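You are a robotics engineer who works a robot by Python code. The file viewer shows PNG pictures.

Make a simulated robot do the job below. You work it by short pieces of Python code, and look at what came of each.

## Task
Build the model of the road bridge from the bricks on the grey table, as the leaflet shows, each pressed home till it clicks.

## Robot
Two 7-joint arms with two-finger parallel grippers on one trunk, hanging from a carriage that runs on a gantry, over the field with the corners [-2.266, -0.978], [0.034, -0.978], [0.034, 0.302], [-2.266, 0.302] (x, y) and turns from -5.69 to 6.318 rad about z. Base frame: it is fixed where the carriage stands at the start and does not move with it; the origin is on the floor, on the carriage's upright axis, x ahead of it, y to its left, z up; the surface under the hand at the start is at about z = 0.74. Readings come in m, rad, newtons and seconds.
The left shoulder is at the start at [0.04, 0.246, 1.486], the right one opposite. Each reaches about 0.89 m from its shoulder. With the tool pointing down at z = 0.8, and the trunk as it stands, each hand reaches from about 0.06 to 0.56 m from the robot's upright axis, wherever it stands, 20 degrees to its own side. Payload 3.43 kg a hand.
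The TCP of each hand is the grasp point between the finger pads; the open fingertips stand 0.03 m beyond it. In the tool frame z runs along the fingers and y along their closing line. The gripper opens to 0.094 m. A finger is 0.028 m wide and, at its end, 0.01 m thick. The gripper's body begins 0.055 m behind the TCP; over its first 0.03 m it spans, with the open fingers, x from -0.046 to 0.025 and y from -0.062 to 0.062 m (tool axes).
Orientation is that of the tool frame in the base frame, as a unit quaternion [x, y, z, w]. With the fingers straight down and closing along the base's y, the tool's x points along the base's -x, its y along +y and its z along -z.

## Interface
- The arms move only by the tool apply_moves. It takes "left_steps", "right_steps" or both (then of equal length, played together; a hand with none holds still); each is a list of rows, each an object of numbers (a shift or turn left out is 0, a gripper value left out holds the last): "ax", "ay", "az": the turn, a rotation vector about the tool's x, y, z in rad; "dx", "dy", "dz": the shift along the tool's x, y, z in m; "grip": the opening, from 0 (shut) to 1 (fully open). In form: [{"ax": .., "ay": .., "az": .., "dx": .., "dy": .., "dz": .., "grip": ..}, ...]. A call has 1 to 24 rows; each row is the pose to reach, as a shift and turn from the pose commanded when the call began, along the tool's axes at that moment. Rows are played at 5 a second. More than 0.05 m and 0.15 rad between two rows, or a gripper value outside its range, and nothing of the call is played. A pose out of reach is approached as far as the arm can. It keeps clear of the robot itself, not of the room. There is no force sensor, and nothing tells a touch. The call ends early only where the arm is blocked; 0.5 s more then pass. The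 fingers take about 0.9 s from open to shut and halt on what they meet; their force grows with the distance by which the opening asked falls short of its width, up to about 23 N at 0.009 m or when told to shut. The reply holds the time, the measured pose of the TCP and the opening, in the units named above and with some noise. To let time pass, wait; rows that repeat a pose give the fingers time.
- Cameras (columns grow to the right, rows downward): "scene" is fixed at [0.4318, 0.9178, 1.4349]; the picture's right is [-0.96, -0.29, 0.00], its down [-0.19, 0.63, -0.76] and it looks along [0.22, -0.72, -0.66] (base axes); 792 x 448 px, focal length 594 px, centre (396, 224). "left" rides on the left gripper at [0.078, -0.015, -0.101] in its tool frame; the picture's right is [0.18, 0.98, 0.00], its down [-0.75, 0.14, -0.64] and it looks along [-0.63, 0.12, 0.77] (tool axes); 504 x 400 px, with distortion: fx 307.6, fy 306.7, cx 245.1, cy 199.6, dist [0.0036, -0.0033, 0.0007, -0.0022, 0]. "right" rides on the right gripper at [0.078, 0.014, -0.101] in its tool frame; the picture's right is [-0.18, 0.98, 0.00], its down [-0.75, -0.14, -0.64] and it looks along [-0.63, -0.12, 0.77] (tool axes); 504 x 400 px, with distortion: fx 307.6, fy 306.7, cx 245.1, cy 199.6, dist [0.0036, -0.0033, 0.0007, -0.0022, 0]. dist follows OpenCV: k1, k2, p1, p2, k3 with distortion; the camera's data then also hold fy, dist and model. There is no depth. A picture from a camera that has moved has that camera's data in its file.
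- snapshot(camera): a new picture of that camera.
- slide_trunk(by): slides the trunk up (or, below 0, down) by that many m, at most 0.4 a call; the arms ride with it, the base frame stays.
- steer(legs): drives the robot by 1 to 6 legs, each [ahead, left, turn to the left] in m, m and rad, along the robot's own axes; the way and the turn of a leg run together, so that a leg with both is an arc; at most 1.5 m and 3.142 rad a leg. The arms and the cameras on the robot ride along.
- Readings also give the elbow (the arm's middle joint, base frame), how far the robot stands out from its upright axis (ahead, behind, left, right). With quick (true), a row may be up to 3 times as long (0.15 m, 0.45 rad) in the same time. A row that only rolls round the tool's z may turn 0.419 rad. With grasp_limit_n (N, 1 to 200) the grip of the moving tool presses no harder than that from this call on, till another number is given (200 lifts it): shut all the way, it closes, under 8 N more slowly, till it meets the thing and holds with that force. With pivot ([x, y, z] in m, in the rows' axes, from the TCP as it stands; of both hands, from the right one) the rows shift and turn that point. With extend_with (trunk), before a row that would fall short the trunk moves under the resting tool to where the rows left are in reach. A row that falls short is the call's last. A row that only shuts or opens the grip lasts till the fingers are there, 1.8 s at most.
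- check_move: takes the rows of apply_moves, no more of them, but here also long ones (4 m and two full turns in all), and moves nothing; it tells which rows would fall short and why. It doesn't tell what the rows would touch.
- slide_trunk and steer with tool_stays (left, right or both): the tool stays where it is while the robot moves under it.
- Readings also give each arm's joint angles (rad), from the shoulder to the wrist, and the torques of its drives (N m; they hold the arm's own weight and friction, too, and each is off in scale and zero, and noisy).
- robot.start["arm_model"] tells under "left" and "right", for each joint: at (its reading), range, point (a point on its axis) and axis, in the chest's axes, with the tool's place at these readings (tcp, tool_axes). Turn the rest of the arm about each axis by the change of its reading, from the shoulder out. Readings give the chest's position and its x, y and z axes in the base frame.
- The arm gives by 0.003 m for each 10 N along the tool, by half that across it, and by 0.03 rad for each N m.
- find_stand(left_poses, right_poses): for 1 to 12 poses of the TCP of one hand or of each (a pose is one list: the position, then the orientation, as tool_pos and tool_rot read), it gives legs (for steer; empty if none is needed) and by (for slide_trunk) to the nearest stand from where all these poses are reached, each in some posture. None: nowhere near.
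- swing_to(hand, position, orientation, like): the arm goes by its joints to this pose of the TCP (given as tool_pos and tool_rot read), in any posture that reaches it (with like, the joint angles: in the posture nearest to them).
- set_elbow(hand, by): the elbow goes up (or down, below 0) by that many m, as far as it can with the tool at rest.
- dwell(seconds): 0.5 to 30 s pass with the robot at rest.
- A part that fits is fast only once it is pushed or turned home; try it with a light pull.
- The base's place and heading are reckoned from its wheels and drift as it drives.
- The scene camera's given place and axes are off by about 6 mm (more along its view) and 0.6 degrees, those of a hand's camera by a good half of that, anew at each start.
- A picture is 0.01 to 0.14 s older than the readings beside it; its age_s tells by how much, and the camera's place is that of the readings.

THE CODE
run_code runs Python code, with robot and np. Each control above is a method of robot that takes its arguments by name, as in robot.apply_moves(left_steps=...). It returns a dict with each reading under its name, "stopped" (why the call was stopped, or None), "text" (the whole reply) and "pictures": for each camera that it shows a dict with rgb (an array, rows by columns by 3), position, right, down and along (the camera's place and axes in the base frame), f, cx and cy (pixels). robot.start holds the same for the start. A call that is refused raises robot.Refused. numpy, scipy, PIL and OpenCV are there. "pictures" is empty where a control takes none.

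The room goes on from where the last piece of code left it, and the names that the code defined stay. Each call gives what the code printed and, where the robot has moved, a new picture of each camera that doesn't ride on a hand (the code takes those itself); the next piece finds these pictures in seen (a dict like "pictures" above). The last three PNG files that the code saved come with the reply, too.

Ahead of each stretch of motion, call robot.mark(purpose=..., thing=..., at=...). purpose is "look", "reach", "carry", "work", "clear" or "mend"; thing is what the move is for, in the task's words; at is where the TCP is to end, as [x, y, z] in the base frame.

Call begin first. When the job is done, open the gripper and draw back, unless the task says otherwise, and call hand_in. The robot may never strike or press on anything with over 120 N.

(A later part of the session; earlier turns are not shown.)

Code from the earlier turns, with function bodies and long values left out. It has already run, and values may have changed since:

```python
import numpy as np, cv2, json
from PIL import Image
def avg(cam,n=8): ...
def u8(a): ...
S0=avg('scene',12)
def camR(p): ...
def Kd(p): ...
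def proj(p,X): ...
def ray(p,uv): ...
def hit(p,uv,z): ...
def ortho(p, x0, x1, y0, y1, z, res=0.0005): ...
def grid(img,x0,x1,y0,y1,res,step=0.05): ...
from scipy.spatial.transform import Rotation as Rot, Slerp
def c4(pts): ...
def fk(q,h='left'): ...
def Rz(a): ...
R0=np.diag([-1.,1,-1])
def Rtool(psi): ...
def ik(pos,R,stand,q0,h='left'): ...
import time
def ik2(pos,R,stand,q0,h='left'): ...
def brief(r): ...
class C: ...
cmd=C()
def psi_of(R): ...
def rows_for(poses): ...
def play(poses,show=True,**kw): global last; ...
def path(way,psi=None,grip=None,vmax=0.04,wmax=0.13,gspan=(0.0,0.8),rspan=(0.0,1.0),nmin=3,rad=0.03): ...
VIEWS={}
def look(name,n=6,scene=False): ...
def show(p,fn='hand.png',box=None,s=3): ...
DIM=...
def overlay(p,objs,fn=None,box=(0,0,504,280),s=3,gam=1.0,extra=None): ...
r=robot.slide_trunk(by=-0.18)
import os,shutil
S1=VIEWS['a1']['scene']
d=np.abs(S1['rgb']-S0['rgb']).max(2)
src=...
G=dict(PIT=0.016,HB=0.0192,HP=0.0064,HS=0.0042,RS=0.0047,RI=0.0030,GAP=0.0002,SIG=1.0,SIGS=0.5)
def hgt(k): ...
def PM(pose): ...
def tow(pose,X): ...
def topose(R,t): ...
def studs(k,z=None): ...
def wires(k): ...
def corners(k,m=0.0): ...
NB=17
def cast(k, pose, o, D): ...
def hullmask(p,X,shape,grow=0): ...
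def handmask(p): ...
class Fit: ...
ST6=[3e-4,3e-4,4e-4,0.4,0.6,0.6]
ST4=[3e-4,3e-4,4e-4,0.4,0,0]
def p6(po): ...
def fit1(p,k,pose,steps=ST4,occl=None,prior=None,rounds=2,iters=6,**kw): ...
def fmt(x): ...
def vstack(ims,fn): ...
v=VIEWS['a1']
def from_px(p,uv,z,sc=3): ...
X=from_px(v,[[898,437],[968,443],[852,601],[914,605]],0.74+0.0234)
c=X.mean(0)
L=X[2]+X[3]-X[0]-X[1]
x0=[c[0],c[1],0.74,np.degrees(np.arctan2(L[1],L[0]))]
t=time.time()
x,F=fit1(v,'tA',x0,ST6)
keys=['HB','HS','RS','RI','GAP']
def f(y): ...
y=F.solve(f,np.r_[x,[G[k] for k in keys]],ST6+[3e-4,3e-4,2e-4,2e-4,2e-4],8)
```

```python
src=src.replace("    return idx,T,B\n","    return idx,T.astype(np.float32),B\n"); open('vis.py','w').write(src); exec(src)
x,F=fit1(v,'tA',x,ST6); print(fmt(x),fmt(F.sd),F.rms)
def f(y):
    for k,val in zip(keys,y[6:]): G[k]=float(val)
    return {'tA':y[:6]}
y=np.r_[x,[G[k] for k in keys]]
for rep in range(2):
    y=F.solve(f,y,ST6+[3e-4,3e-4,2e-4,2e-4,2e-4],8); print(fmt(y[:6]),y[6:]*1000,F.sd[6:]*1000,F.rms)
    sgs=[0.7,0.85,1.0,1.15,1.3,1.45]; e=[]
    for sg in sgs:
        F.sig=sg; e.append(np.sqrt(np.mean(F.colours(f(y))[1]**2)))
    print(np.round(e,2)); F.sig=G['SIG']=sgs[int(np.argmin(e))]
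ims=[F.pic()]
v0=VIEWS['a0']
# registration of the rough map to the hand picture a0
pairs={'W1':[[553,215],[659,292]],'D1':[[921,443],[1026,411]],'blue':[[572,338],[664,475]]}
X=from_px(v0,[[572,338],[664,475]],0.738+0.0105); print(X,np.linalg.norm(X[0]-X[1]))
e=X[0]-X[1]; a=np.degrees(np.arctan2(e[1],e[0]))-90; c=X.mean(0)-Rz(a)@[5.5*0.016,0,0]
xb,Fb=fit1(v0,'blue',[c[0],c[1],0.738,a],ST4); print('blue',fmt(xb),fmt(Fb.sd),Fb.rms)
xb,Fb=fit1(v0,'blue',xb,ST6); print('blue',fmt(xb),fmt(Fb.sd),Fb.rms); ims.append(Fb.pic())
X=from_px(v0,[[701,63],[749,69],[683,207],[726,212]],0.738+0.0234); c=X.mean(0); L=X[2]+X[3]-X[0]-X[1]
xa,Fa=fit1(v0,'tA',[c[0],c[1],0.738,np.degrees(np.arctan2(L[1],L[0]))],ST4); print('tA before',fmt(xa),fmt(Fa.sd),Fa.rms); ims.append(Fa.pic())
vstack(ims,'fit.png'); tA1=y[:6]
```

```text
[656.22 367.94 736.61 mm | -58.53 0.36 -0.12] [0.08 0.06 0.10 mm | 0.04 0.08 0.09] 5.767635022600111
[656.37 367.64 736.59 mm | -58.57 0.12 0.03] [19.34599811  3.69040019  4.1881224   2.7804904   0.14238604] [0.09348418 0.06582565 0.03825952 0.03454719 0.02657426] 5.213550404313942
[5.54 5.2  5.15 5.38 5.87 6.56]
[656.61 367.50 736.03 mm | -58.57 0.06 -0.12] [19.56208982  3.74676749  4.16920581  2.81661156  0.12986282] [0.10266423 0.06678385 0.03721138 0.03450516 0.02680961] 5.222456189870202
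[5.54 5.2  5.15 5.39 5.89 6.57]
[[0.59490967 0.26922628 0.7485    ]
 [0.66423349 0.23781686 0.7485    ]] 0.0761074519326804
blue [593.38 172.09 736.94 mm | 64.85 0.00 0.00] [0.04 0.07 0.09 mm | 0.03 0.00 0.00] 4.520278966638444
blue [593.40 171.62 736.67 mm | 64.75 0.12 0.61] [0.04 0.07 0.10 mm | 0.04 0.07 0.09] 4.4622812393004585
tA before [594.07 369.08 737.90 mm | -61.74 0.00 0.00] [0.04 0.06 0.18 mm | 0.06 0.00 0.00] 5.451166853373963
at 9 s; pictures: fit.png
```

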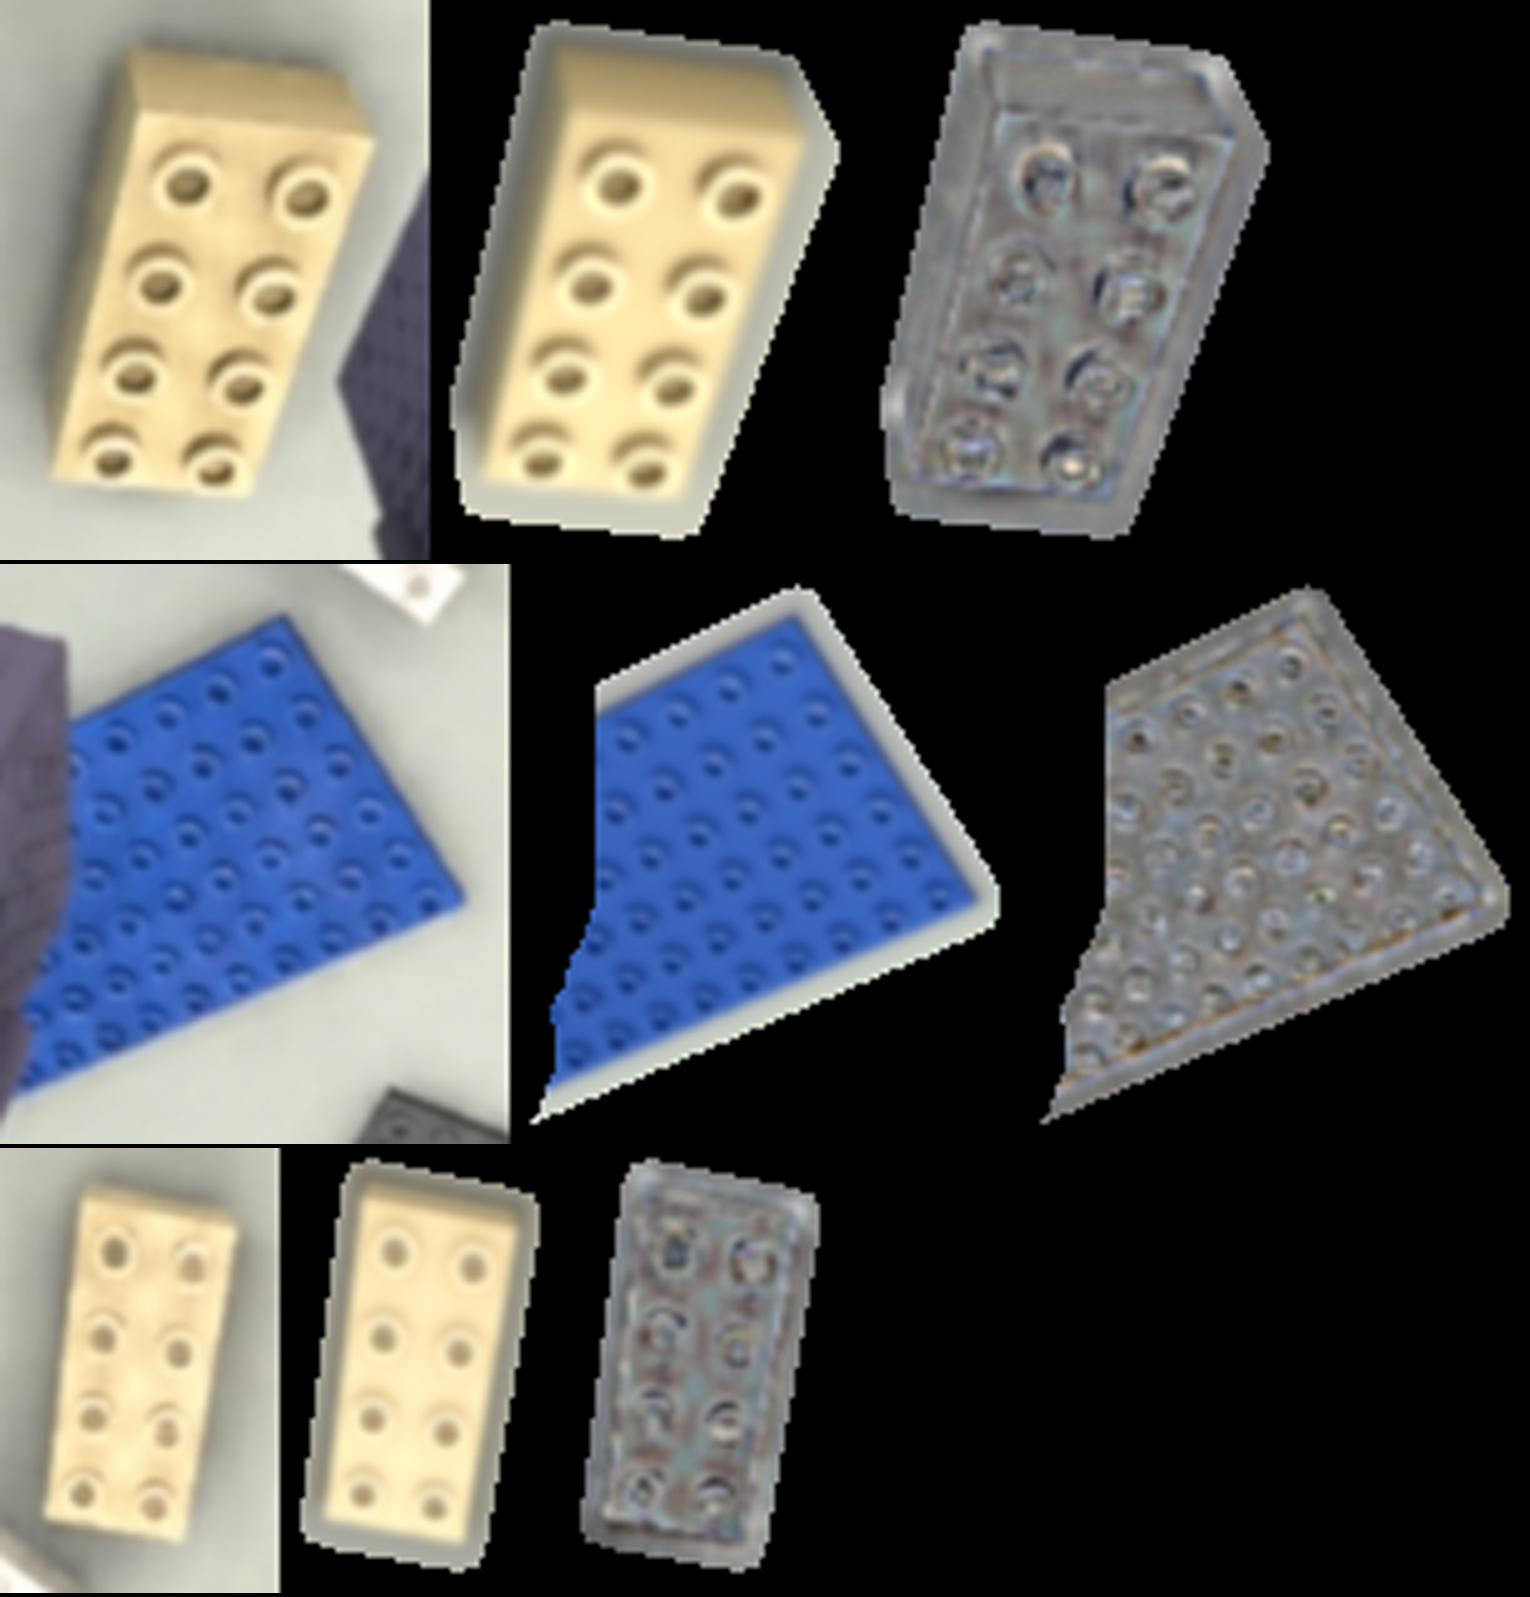

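```python
G.update(HB=0.0192,HS=0.0037,RS=0.0042,RI=0.0028,GAP=0.00015,SIG=0.95)
p0=robot.start['pictures']['left']
HE_R0=camR(p0)@Rot.from_quat(robot.start['left_tool_rot']).as_matrix()   # rows: camera axes in tool frame
print(HE_R0.round(4))
HE_t0=np.array([0.078,-0.015,-0.101])
for n,p in VIEWS.items():
    Rt=camR(p).T@HE_R0; tp=p['position']-Rt@HE_t0
    print(n,'cam-derived - cmd',((tp-p['cmd_p'])*1000).round(1),np.degrees(Rot.from_matrix(Rt@p['cmd_R'].T).as_rotvec()).round(2),'reading-cmd',((p['tool_pos']-p['cmd_p'])*1000).round(1),np.degrees(Rot.from_matrix(p['tool_R']@p['cmd_R'].T).as_rotvec()).round(2))
    pf,Rf,_=fk(p['q']); Rc=Rz(np.degrees(np.arctan2(-0.9161,0.401))); print('   fk',((Rc@pf+[0.0223,0.2381,p['chest'][2]]-p['cmd_p'])*1000).round(1),np.degrees(Rot.from_matrix(Rc@Rf@p['cmd_R'].T).as_rotvec()).round(2))
def toolcam(p,t=None,R=None):
    q=dict(p); R=HE_R0 if R is None else R; q['position']=HE_t0 if t is None else t; q['right'],q['down'],q['along']=R; return q
def fingers(w):
    L=[]
    for s in(-1,1):
        for z in (0.03,0.0): L.append([[0.014,s*w/2,z],[-0.014,s*w/2,z],[-0.014,s*(w/2+0.01),z],[0.014,s*(w/2+0.01),z],[0.014,s*w/2,z]])
        for x_ in(-0.014,0.014): L.append([[x_,s*w/2,0.03],[x_,s*w/2,-0.03]])
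    return L
tc=toolcam(VIEWS['a1'])
a=overlay(tc,{},box=(80,90,180,240),s=8,gam=0.7,extra=fingers(0.0943)); b=overlay(tc,{},box=(320,120,420,270),s=8,gam=0.7,extra=fingers(0.0943))
Image.fromarray(np.hstack([a,b])).save('o.png')
```

```text
[[ 1.845e-01  9.828e-01  3.000e-04]
 [-7.530e-01  1.416e-01 -6.426e-01]
 [-6.316e-01  1.184e-01  7.662e-01]]
a0 cam-derived - cmd [ 3.8 -2.8 -0.2] [-0.08 -0.01 -0.46] reading-cmd [ 1.7 -2.5  0.7] [ 0.1  -0.06 -0.26]
   fk [ 1.2 -1.2 -0.9] [-0.07  0.07 -0.31]
a1 cam-derived - cmd [ 2.6 -2.3  0.9] [ 0.08  0.13 -0.  ] reading-cmd [ 2.7 -1.4  0.3] [0.   0.   0.15]
   fk [ 0.8 -1.5 -1. ] [-0.03  0.09  0.18]
at 9 s; pictures: o.png
```

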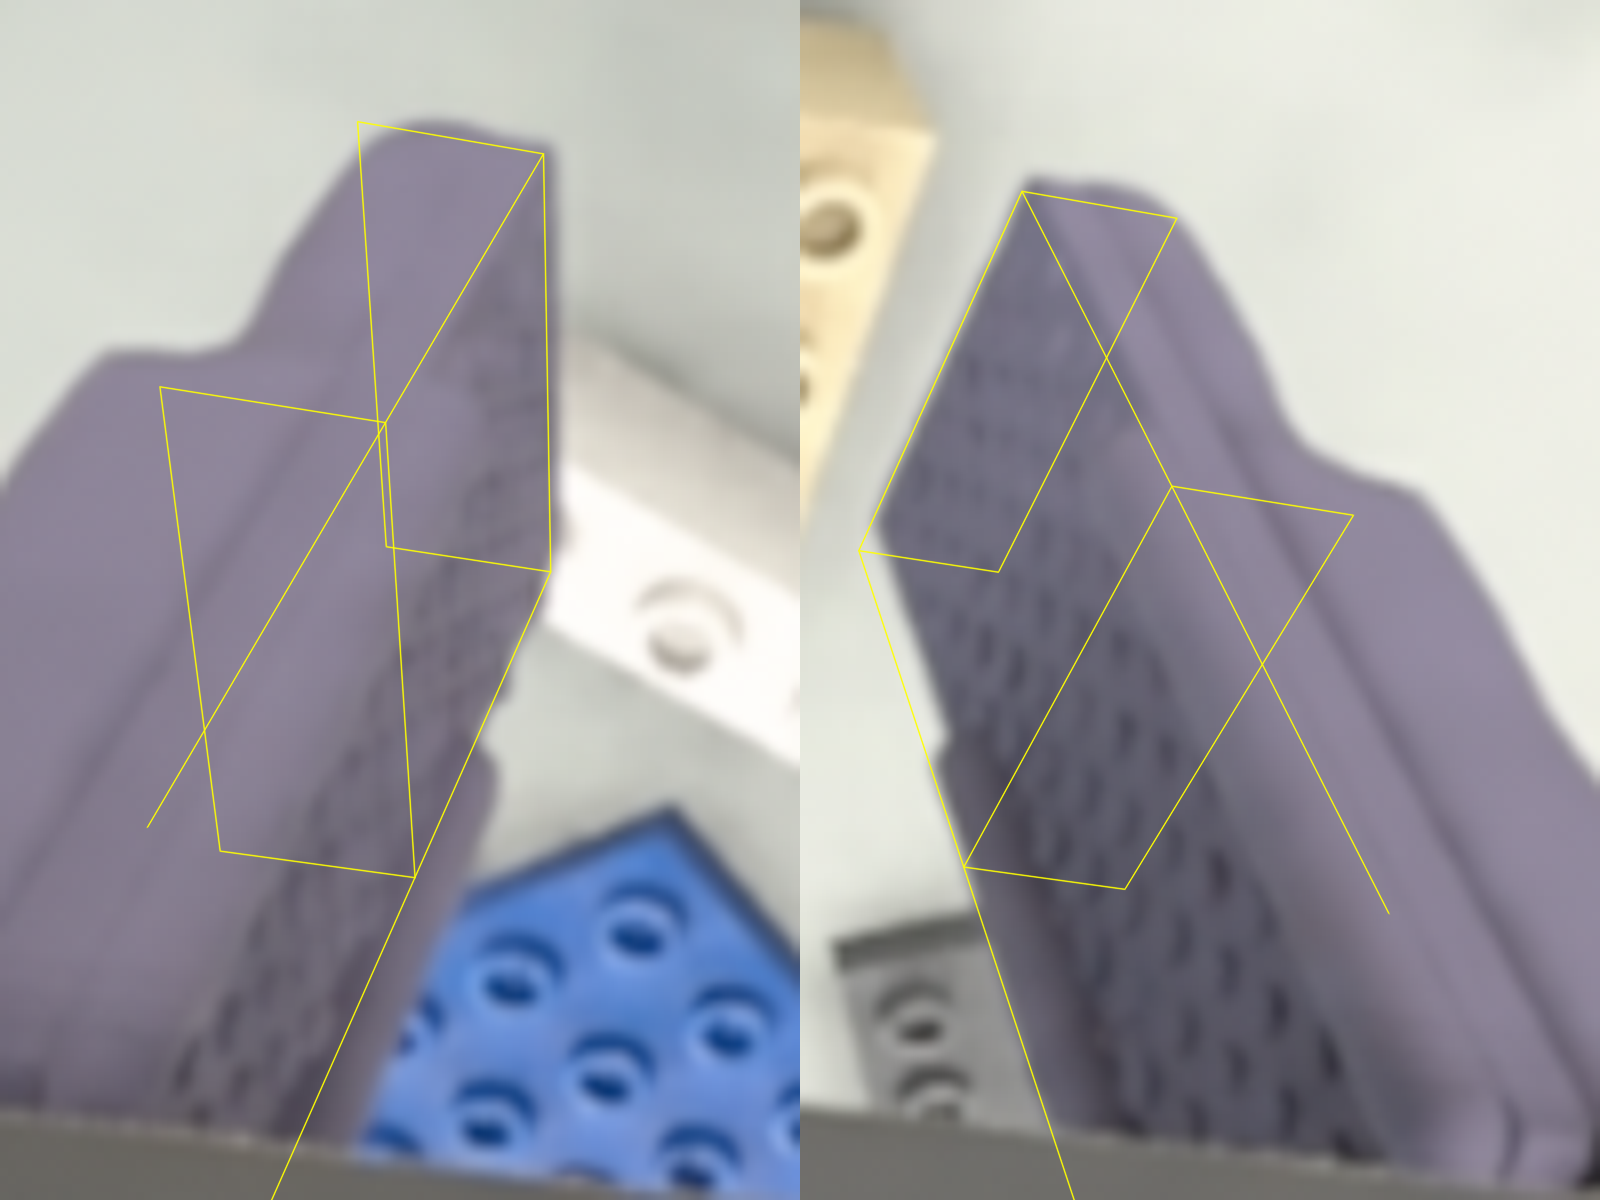

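```python
U_,_,Vt_=np.linalg.svd(HE_R0); HE_R=U_@Vt_; HE_t=HE_t0+[0,-0.0005,0]
RC=Rz(-66.36); CH=np.array([0.0223,0.2381,1.3056])
def fkw(q,dz=0.0):
    pf,Rf,_=fk(np.array(q)); return RC@pf+CH+[0,0,dz],RC@Rf
def setcam(p):
    dz=p['chest'][2]-CH[2]; dz=0 if abs(dz)<0.002 else dz
    p['P'],p['R']=fkw(p['q'],dz)
    if 'raw_position' not in p: p['raw_position']=p['position'].copy(); p['raw_R']=camR(p)
    p['position']=p['P']+p['R']@HE_t; p['right'],p['down'],p['along']=HE_R@p['R'].T; return p
_look=look
def look(name,n=6,scene=False): return setcam(_look(name,n,scene))
for p in VIEWS.values(): setcam(p)
def brief(r):
    print('t',r.get('time_s'),'w',r.get('left_width'),'trunk',r.get('trunk travel left (down, up)'),'q',r.get('left_joint angles'),'tq',r.get('left_joint torques'))
    P,R=fkw(r['left_joint angles']); print('   fk',(P*1000).round(1),'psi %.2f'%psi_of(R),'fk-cmd',((P-cmd.p)*1000).round(1),np.degrees(Rot.from_matrix(R@cmd.R.T).as_rotvec()).round(2))
# better conditioned fit: move along / across the viewing ray, turn about the middle of the seen part
def fit1(p,k,pose,dof=4,occl=None,others=None,rounds=2,iters=6,zprior=None,**kw):
    x=p6(pose); others=others or {}
    for i in range(rounds):
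        F=Fit(p,{k:x,**others},roi_keys=[k],occl=occl,ss=2 if i<rounds-1 else 3,**kw)
        R,t=PM(x); ys,xs=np.nonzero(F.m); c=hit(p,[[xs.mean()+F.x0,ys.mean()+F.y0]],t[2]+hgt(k))[0]
        rr=c-p['position']; rr/=-rr[2]; size=np.sqrt(F.n)*np.linalg.norm(c-p['position'])/p['f']; px=np.linalg.norm(c-p['position'])/p['f']
        def f(y,R=R,t=t,c=c,rr=rr):
            dR=Rot.from_rotvec(np.radians([y[4],y[5],y[3]])).as_matrix()
            return {k:topose(dR@R,c+dR@(t-c)+[y[0],y[1],0]-rr*y[2]),**others}
        a=np.degrees(1.5*px/size); st=[0.6*px,0.6*px,min(0.003,1.2*px*0.15/size)*(dof>=4),a,2*a*(dof==6),2*a*(dof==6)]
        y=F.solve(f,np.zeros(6),st,iters); x=f(y)[k]
    return x,F
for n in ['a0','a1']:
    if n=='a1': tA1,F=fit1(VIEWS[n],'tA',tA1,6); print(fmt(tA1),fmt(F.sd),F.rms); tA1,F=fit1(VIEWS[n],'tA',tA1[:4],4); print(fmt(tA1),fmt(F.sd),F.rms)
    else: xb,F=fit1(VIEWS[n],'blue',xb,6); print(fmt(xb),fmt(F.sd),F.rms)
OFFC=np.array([0.001,-0.0014,-0.001])
ZT=0.7360
g=np.array([tA1[0],tA1[1],ZT+0.038])
robot.mark(purpose='reach',thing='first tan pier brick',at=[float(c) for c in g])
tg=g-OFFC
po=path([[tg[0],tg[1],0.825],tg],psi=tA1[3],grip=0.054/0.094,vmax=0.025,gspan=(0,0.5),rspan=(0,0.6),rad=0.025)
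print(len(po)); play(po)
v=look('a2'); x,F=fit1(v,'tA',tA1,6); print(fmt(x),fmt(F.sd),F.rms)
def intool(p,pose):
    R,t=PM(pose); Rh=p['R']@R0   # hand frame: x ahead (away from the camera), y left, z up
    return topose(Rh.T@R,Rh.T@(t-p['P']))
print('in hand',fmt(intool(v,x)))
overlay(v,{'tA':x},'o.png');
```

```text
[590.60 172.96 736.05 mm | 64.93 0.19 0.69] [0.05 0.08 0.37 mm | 0.05 0.12 0.15] 4.3979865124019
[657.17 366.45 735.05 mm | -58.47 -0.94 -1.20] [0.04 0.04 0.44 mm | 0.12 0.28 0.27] 12.699087489072001
[654.86 367.91 737.86 mm | -58.29 0.00 0.00] [0.04 0.04 0.27 mm | 0.09 0.00 0.00] 12.54936841697868
6
t 10.9 w 0.0536 trunk [-0.459, 0.322] q [-0.002, 0.016, 1.306, 1.634, 0.068, -1.655, -1.234] tq [2.02, 11.12, -1.1, 8.74, 0.02, 0.13, 0.11]
   fk [656.1 366.1 774.5] psi -58.36 fk-cmd [ 2.2 -3.2 -0.5] [-0.03  0.33 -0.07]
   meas-cmd mm [ 4.1 -3.8  1.6] deg [ 0.11  0.2  -0.28]
[654.25 367.95 735.99 mm | -58.31 -0.30 -0.13] [0.01 0.02 0.10 mm | 0.04 0.10 0.13] 6.941934241353006
in hand [-2.41 -0.41 -38.48 mm | 0.05 0.25 -0.47]
at 11 s; pictures: scene, o.png
```

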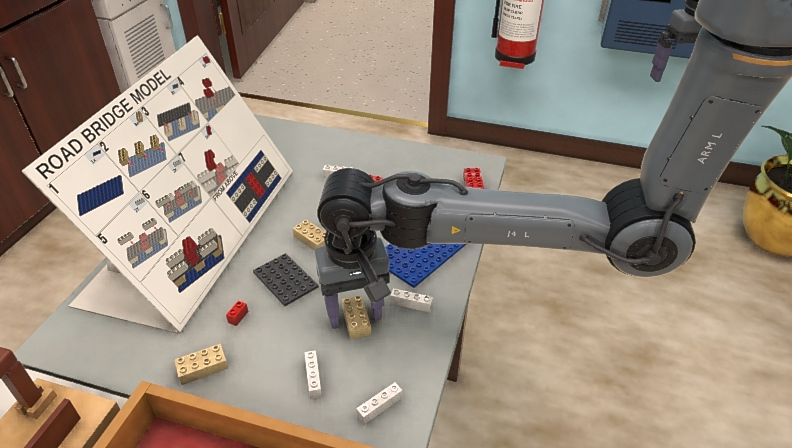

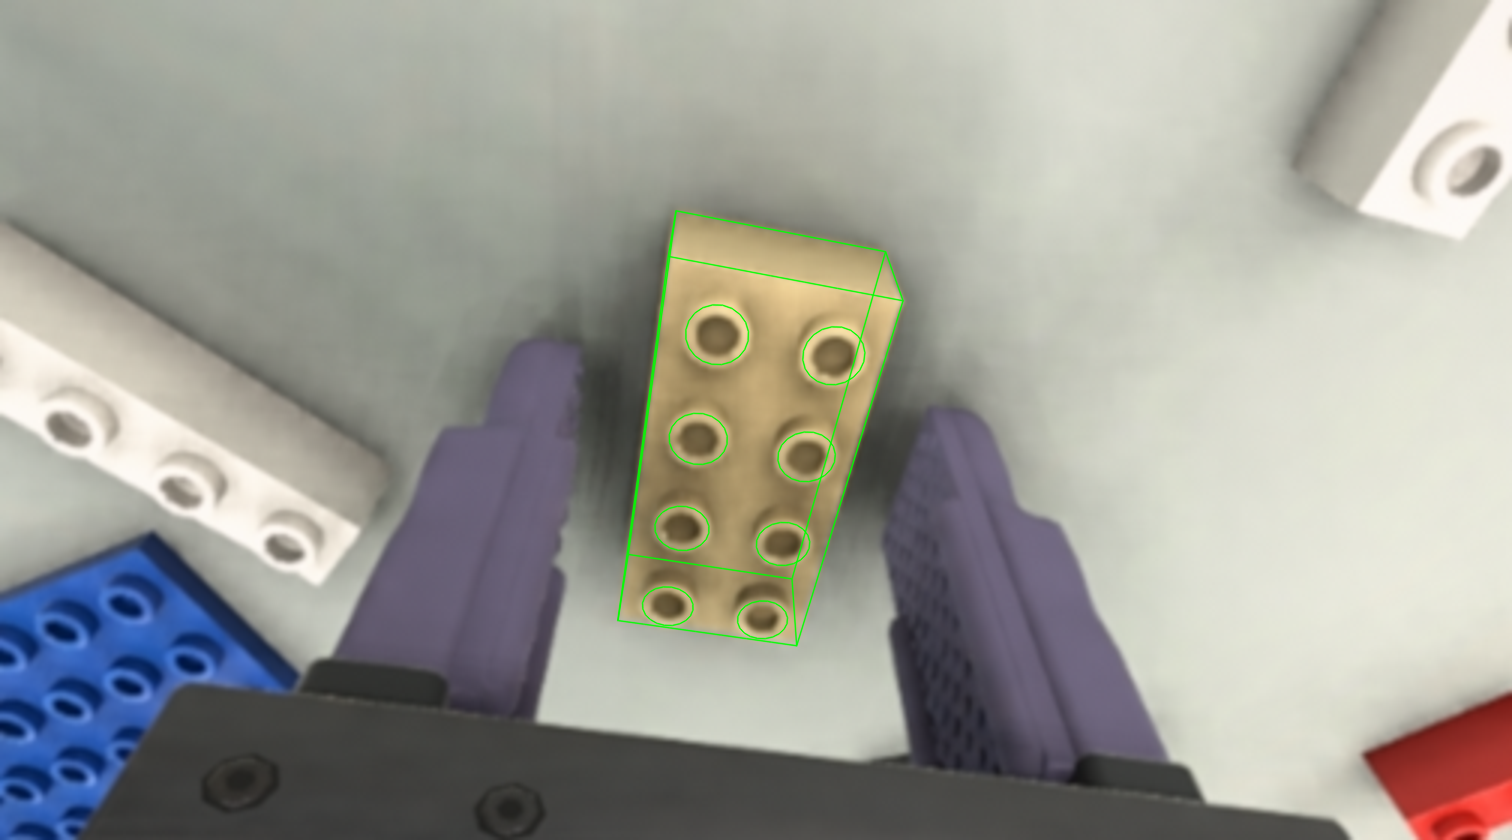

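```python
def hold(g,n=1,**kw): return play([(cmd.p.copy(),cmd.R,g)]*n,**kw)
hold(0.0)
v=look('a3',4)
BL=p6(xb[:4]); BL[2]=ZT
def slot(u,v_,z,yaw=0.0,B=None):
    B=BL if B is None else B; R,t=PM(B); return topose(R@Rz(yaw),t+R@[u*0.016,v_*0.016,z])
S=slot(5,0,G['HP'],-90); print(fmt(S))
ih=np.array([-0.0024,0,-0.0385]); OFFC=np.array([0.0016,-0.0023,-0.0007])
tg=S[:3]-Rz(S[3])@ih+[0,0,0.011]
robot.mark(purpose='carry',thing='first tan pier brick',at=[float(c) for c in tg-[0,0,0.011]])
tg=tg-OFFC
po=path([[cmd.p[0],cmd.p[1],0.82],[tg[0],tg[1],0.82],tg],psi=S[3],vmax=0.03,rspan=(0.15,0.85)); print(len(po)); play(po)
v=look('a4',scene=True)
def fromtool(p,ihp):
    R,t=PM(p6(ihp)); Rh=p['R']@R0; return topose(Rh@R,p['P']+Rh@t)
overlay(v,{'blue':BL,'tA#':fromtool(v,[*ih,0])},'o.png');
```

```text
t 11.8 w 0.0304 trunk [-0.459, 0.322] q [-0.002, 0.016, 1.306, 1.635, 0.068, -1.653, -1.234] tq [2.01, 11.4, -0.73, 8.49, -0.03, 0.04, 0.07]
   fk [656.6 366.2 774.8] psi -58.36 fk-cmd [ 2.8 -3.1 -0.2] [ 0.01  0.16 -0.07]
   meas-cmd mm [ 3.8 -3.9  1.5] deg [ 0.11  0.2  -0.28]
[624.50 245.42 742.40 mm | -25.07 0.00 0.00]
9
t 14.1 w 0.0304 trunk [-0.459, 0.322] q [-0.084, -0.023, 0.888, 1.772, 0.34, -1.71, -0.51] tq [3.61, 8.38, -0.57, 7.92, -0.14, 0.11, 0.04]
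   fk [627.  244.2 792.6] psi -25.45 fk-cmd [ 1.9 -2.5  0. ] [ 0.25 -0.02 -0.38]
   meas-cmd mm [ 2.  -2.8  0.9] deg [ 0.14  0.09 -0.23]
at 14 s; pictures: scene, o.png
```

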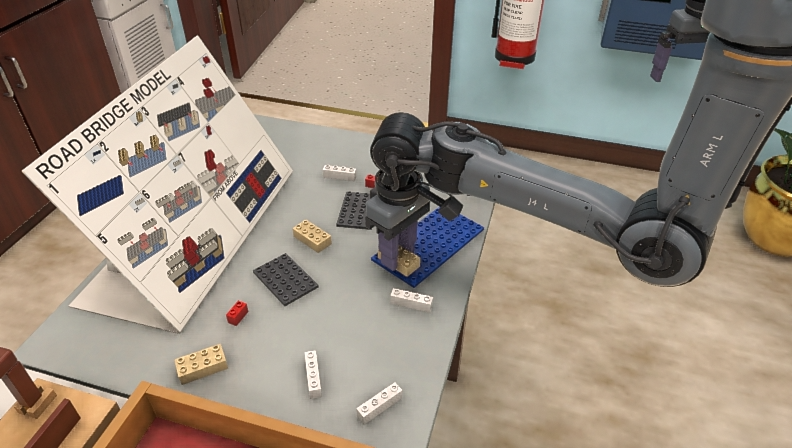

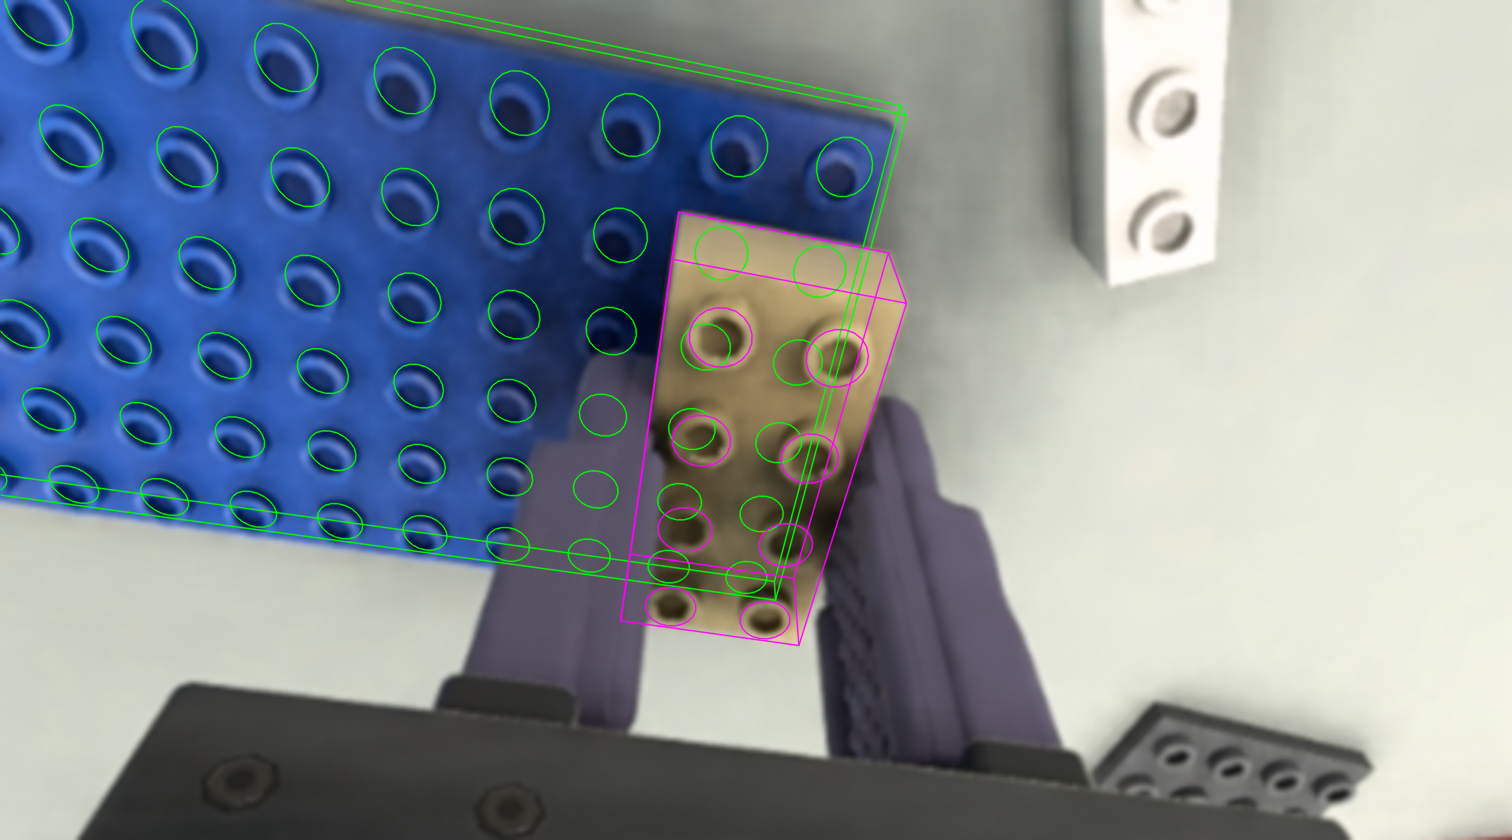

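```python
t=time.time()
xh,Fh=fit1(v,'tA',fromtool(v,[*ih,0]),6,margin=0,ground=False,others={'blue':BL}); print('held',fmt(xh),fmt(Fh.sd),Fh.rms,'in hand',fmt(intool(v,xh)))
xb,Fb=fit1(v,'blue',BL,6,occl={'tA':xh}); print('blue',fmt(xb),fmt(Fb.sd),Fb.rms,time.time()-t)
keys=['HP','HS','RS','RI','GAP']; G0=dict(G)
def f(y):
    for k,val in zip(keys,y[6:]): G[k]=float(val)
    return {'blue':y[:6]}
y=Fb.solve(f,np.r_[xb,[G[k] for k in keys]],[3e-4,3e-4,3e-4,0.2,0.3,0.3]+[6e-4,5e-4,3e-4,3e-4,3e-4],6); print(fmt(y[:6]),y[6:]*1000,Fb.sd[6:]*1000,Fb.rms,time.time()-t)
vstack([Fb.pic(gam=0.7),Fh.pic()],'fit.png'); G.update(G0)
show(v,'z.png',box=(110,0,310,110),s=8)
```

```text
held [624.35 245.48 755.02 mm | -25.64 -0.32 -0.05] [0.02 0.02 0.13 mm | 0.07 0.18 0.13] 9.369749621580938 in hand [-2.83 -0.14 -37.61 mm | -0.18 -0.50 -0.28]
blue [592.08 171.24 736.47 mm | 64.90 -0.06 0.08] [0.01 0.01 0.03 mm | 0.01 0.02 0.02] 5.711813306585209 16.59972381591797
[592.06 171.36 735.47 mm | 64.90 0.02 0.14] [7.31424099 3.86691288 4.61323462 2.91889559 0.68532848] [0.06095604 0.02608669 0.00995963 0.00732414 0.02476361] 4.853610842623929 35.99457383155823
at 14 s; pictures: fit.png, z.png
```

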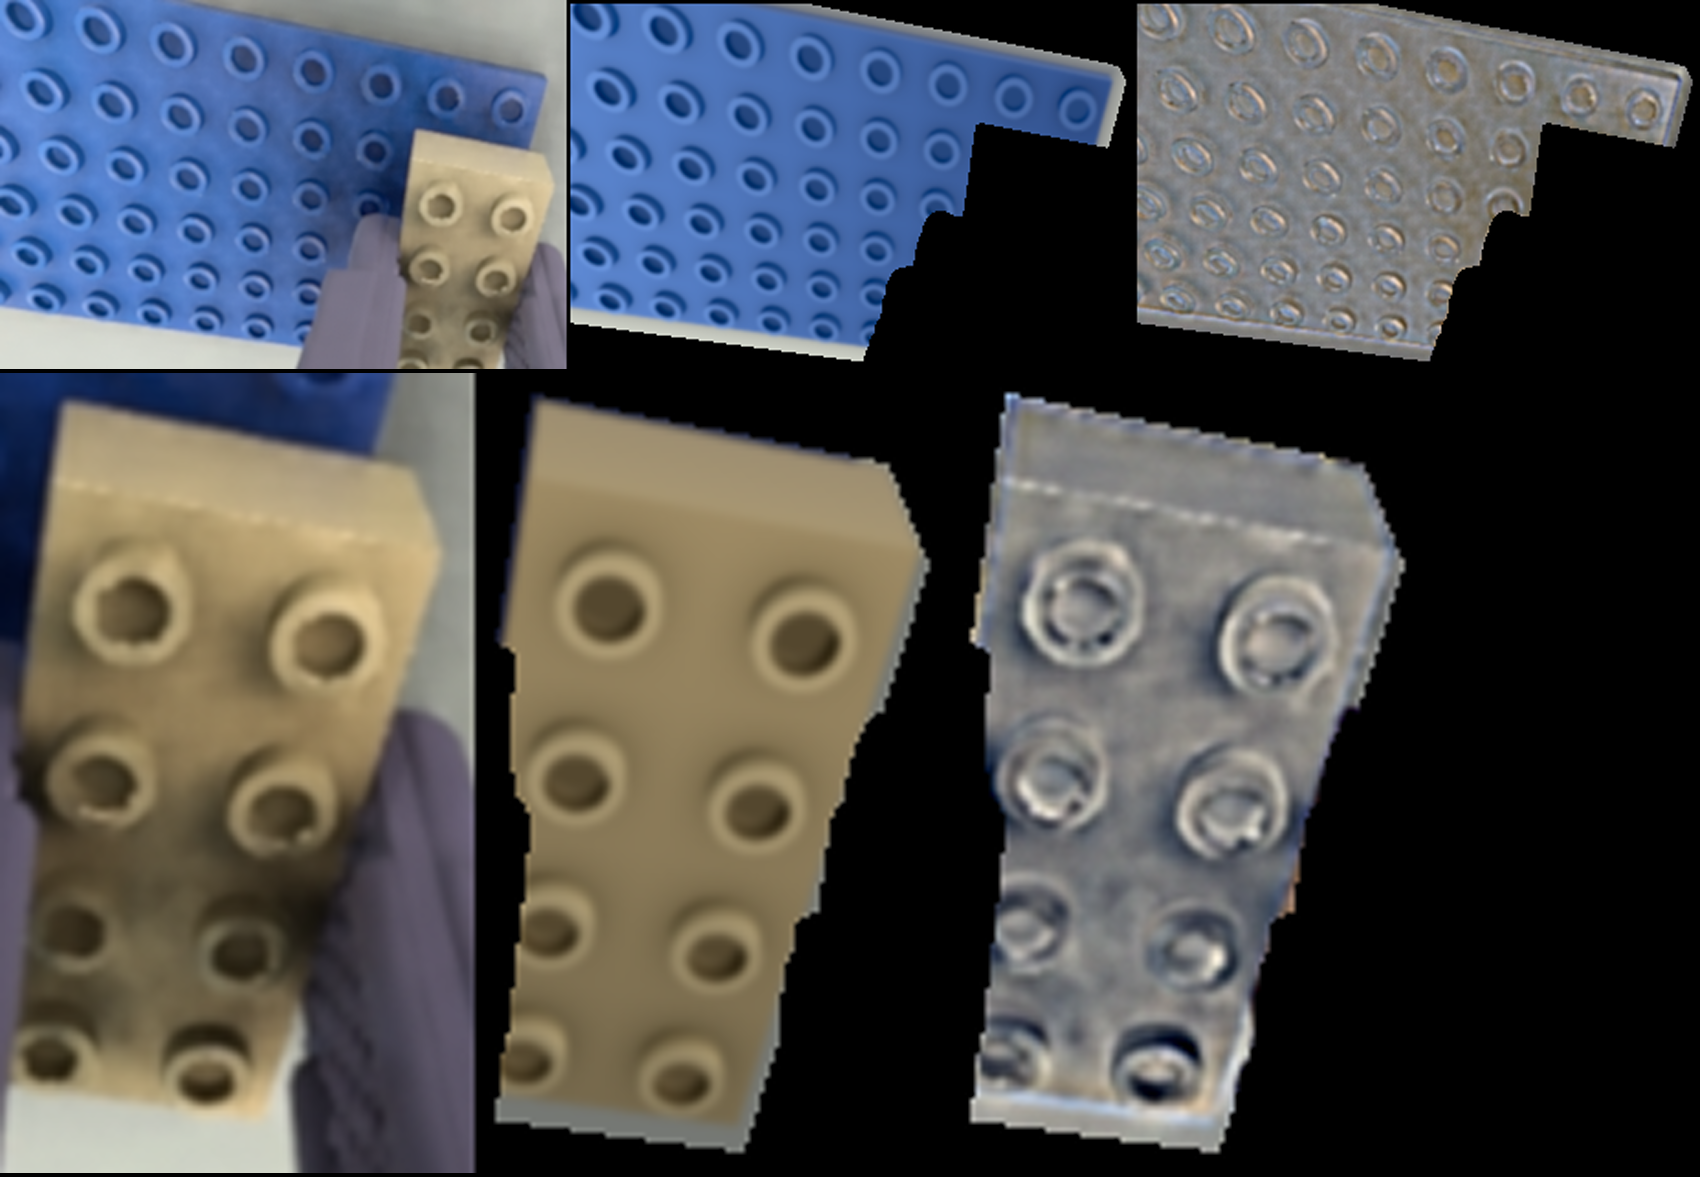

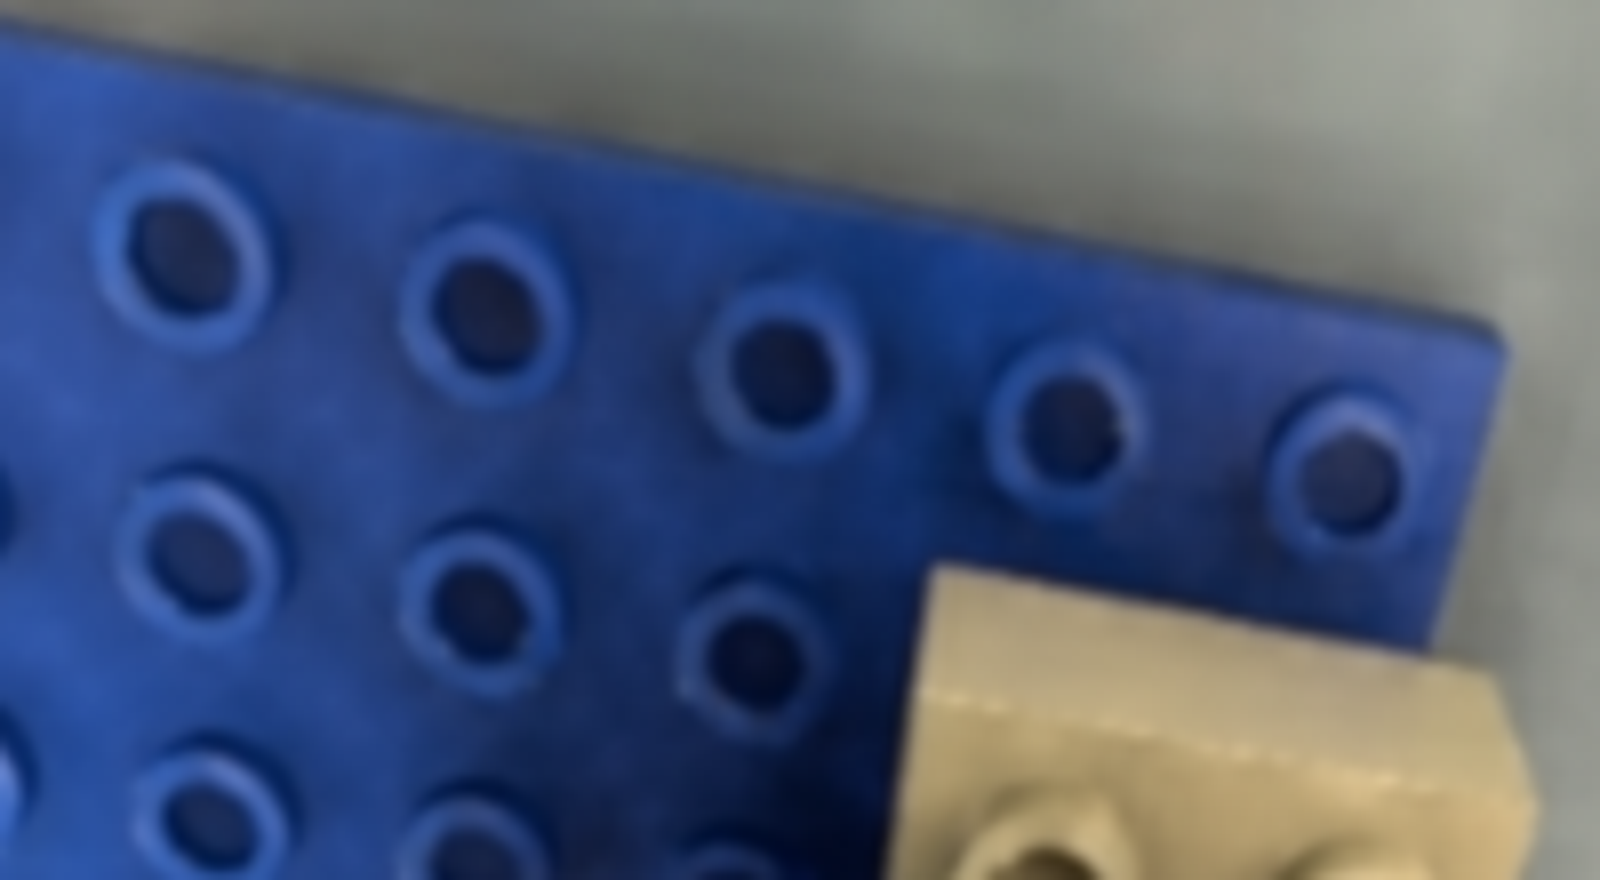

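```python
def _relight(s,objs,w=None):
    if not hasattr(s,'I0'): s.I0=s.I.copy()
    s.colours(objs,w); wt=s.mf/(s.model.mean(2).clip(0)+40)
    for _ in range(2):
        g=cv2.GaussianBlur((s.I0.mean(2)+8)*wt,(0,0),4.0)/(cv2.GaussianBlur((s.model.mean(2).clip(0)+8).astype(np.float32)*wt.astype(np.float32),(0,0),4.0)+1e-6)
        g=np.clip(np.where(s.m,g,1),0.35,2.0); s.I=((s.I0+8)/g[...,None]-8).astype(np.float32); s.Ih=s.high(s.I); s.colours(objs,w)
Fit.relight=_relight
def fit1(p,k,pose,dof=4,occl=None,others=None,rounds=2,iters=5,ss=3,**kw):
    x=p6(pose); others=others or {}
    for i in range(rounds):
        F=Fit(p,{k:x,**others},roi_keys=[k],occl=occl,ss=2 if i<rounds-1 else ss,**kw)
        if i>0 or rounds==1: F.relight({k:x,**others})
        R,t=PM(x); ys,xs=np.nonzero(F.m); c=hit(p,[[xs.mean()+F.x0,ys.mean()+F.y0]],t[2]+hgt(k))[0]
        rr=c-p['position']; rr/=-rr[2]; px=np.linalg.norm(c-p['position'])/p['f']; size=np.sqrt(F.n)*px
        def f(y,R=R,t=t,c=c,rr=rr):
            dR=Rot.from_rotvec(np.radians([y[4],y[5],y[3]])).as_matrix()
            return {k:topose(dR@R,c+dR@(t-c)+[y[0],y[1],0]-rr*y[2]),**others}
        a=np.degrees(1.5*px/size); st=[0.6*px,0.6*px,min(0.003,1.2*px*0.15/size)*(dof>=4),a,2*a*(dof==6),2*a*(dof==6)]
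        y=F.solve(f,np.zeros(6),st,iters); x=f(y)[k]
    F.f=f; F.y=y; F.st=st
    return x,F
def geofit(F,k,keys,steps):
    G0=dict(G)
    def f(y):
        for kk,val in zip(keys,y[6:]): G[kk]=float(val)
        return F.f(y[:6])
    y=np.r_[F.y,[G[kk] for kk in keys]]
    for rep in range(2):
        y=F.solve(f,y,list(F.st)+steps,5); F.relight(f(y))
    x=f(y)[k]; print(k,fmt(x),dict(zip(keys,(y[6:]*1000).round(2))),F.rms); G.update(G0); return x
G.update(RS=0.0046,RI=0.00295,HS=0.004,GAP=0.0002)
t=time.time()
x2,F2=fit1(VIEWS['a2'],'tA',[0.65425,0.36795,0.736,-58.31],6); print(fmt(x2),F2.rms)
geofit(F2,'tA',['HB','HS','RS','RI','GAP'],[8e-4,6e-4,3e-4,3e-4,3e-4])
x1,F1=fit1(VIEWS['a1'],'tA',x2,6); print(fmt(x1),F1.rms)
geofit(F1,'tA',['HB','HS','RS','RI','GAP'],[8e-4,6e-4,3e-4,3e-4,3e-4])
xb,Fb=fit1(v,'blue',xb,6,occl={'tA':xh},rounds=1,ss=2); print('blue',fmt(xb),Fb.rms)
geofit(Fb,'blue',['HP','HS','RS','RI','GAP'],[8e-4,6e-4,3e-4,3e-4,3e-4]); print(time.time()-t)
vstack([F2.pic(3),F1.pic(4),Fb.pic(gam=0.7)],'fit.png')
```

```text
[654.25 368.12 735.67 mm | -58.28 0.13 -0.17] 5.426932674090797
tA [654.31 368.01 736.22 mm | -58.30 0.01 -0.16] {'HB': np.float64(18.71), 'HS': np.float64(3.78), 'RS': np.float64(4.56), 'RI': np.float64(2.94), 'GAP': np.float64(0.16)} 5.374106664954821
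[654.00 368.42 735.17 mm | -58.34 0.16 -0.10] 5.045861836364873
tA [653.79 368.49 734.90 mm | -58.36 0.17 0.12] {'HB': np.float64(19.8), 'HS': np.float64(3.74), 'RS': np.float64(4.19), 'RI': np.float64(2.84), 'GAP': np.float64(0.23)} 4.755464146867127
blue [592.09 171.27 736.13 mm | 64.89 -0.09 0.12] 4.255917682784505
blue [592.07 171.34 735.03 mm | 64.89 -0.03 0.13] {'HP': np.float64(7.78), 'HS': np.float64(3.82), 'RS': np.float64(4.62), 'RI': np.float64(2.94), 'GAP': np.float64(0.67)} 4.054258464304073
33.131983041763306
at 14 s; pictures: fit.png
```

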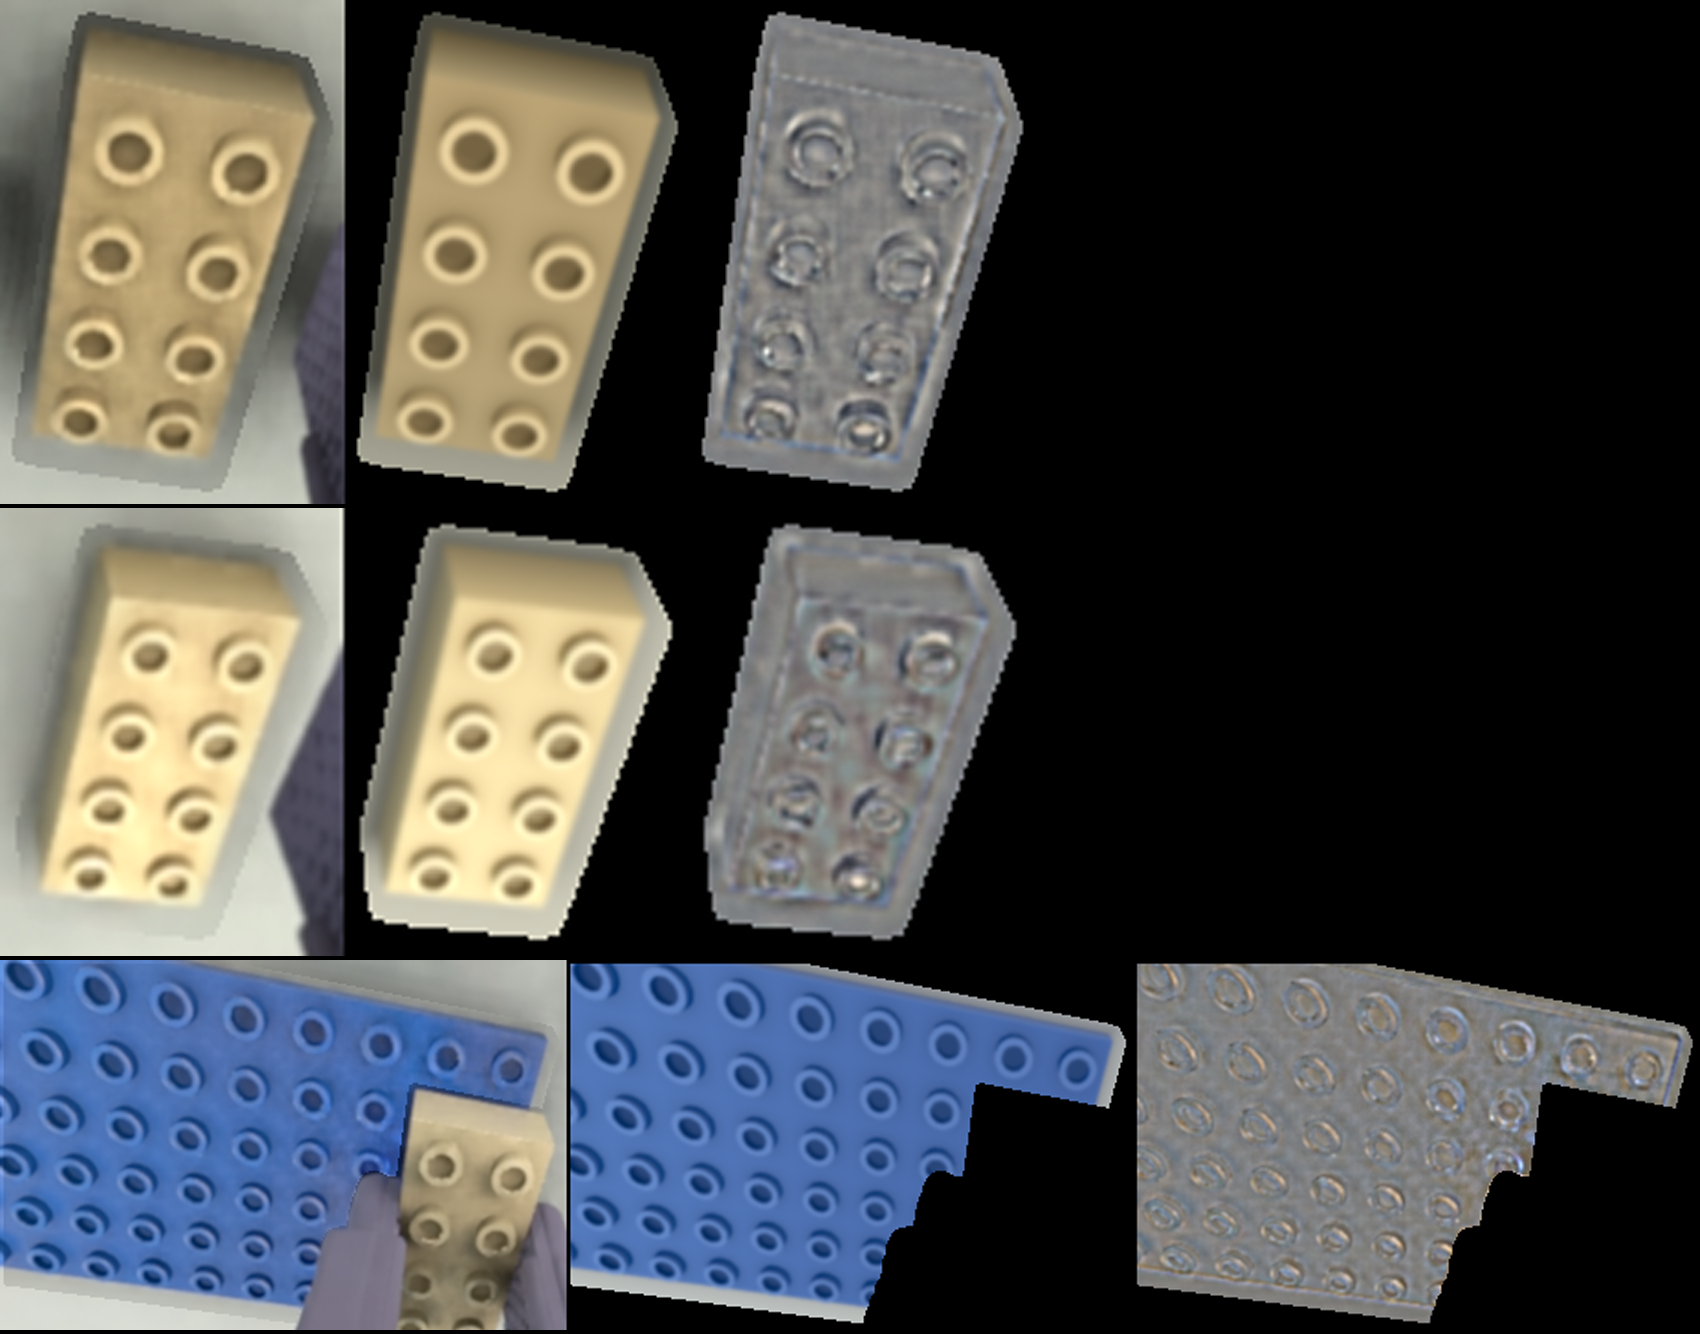

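```python
G.update(HS=0.0038,RS=0.0046,RI=0.00294,GAP=0.0002)
x2,F2=fit1(VIEWS['a2'],'tA',x2,6,rounds=1); print('before closing',fmt(x2),fmt(intool(VIEWS['a2'],x2)))
x3,F3=fit1(VIEWS['a3'],'tA',x2,6,rounds=1); print('closed',fmt(x3),fmt(intool(VIEWS['a3'],x3)),F3.rms)
xh,Fh=fit1(v,'tA',xh,6,margin=3,ground=False,others={'blue':xb},rounds=1); print('held',fmt(xh),Fh.rms,'in hand',fmt(intool(v,xh)))
xb,Fb=fit1(v,'blue',xb,6,occl={'tA':xh},rounds=1,ss=2); print('blue',fmt(xb),Fb.rms)
S=slot(5,0,G['HP'],-90,xb); print('slot',fmt(S))
def rel(S,x):
    R,t=PM(S); R2,t2=PM(x); return topose(R.T@R2,R.T@(t2-t))
print('held rel. slot',fmt(rel(S,xh)))
vstack([Fh.pic(4)],'fit.png')
```

```text
before closing [654.25 368.08 735.81 mm | -58.28 0.09 -0.14] [-2.52 -0.33 -38.67 mm | 0.08 0.46 -0.15]
closed [655.38 368.58 736.58 mm | -58.33 0.01 -0.10] [-2.60 0.25 -38.24 mm | 0.03 0.22 -0.13] 6.817879090214157
held [624.47 245.62 754.77 mm | -25.48 0.12 0.01] 7.478912858973571 in hand [-2.78 0.04 -37.87 mm | -0.03 -0.14 -0.03]
blue [592.09 171.27 736.25 mm | 64.88 -0.07 0.16] 4.149429852849414
slot [626.07 243.71 742.48 mm | -25.12 -0.07 0.16]
held rel. slot [-2.28 1.02 12.29 mm | -0.36 0.23 -0.05]
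at 14 s; pictures: fit.png
```

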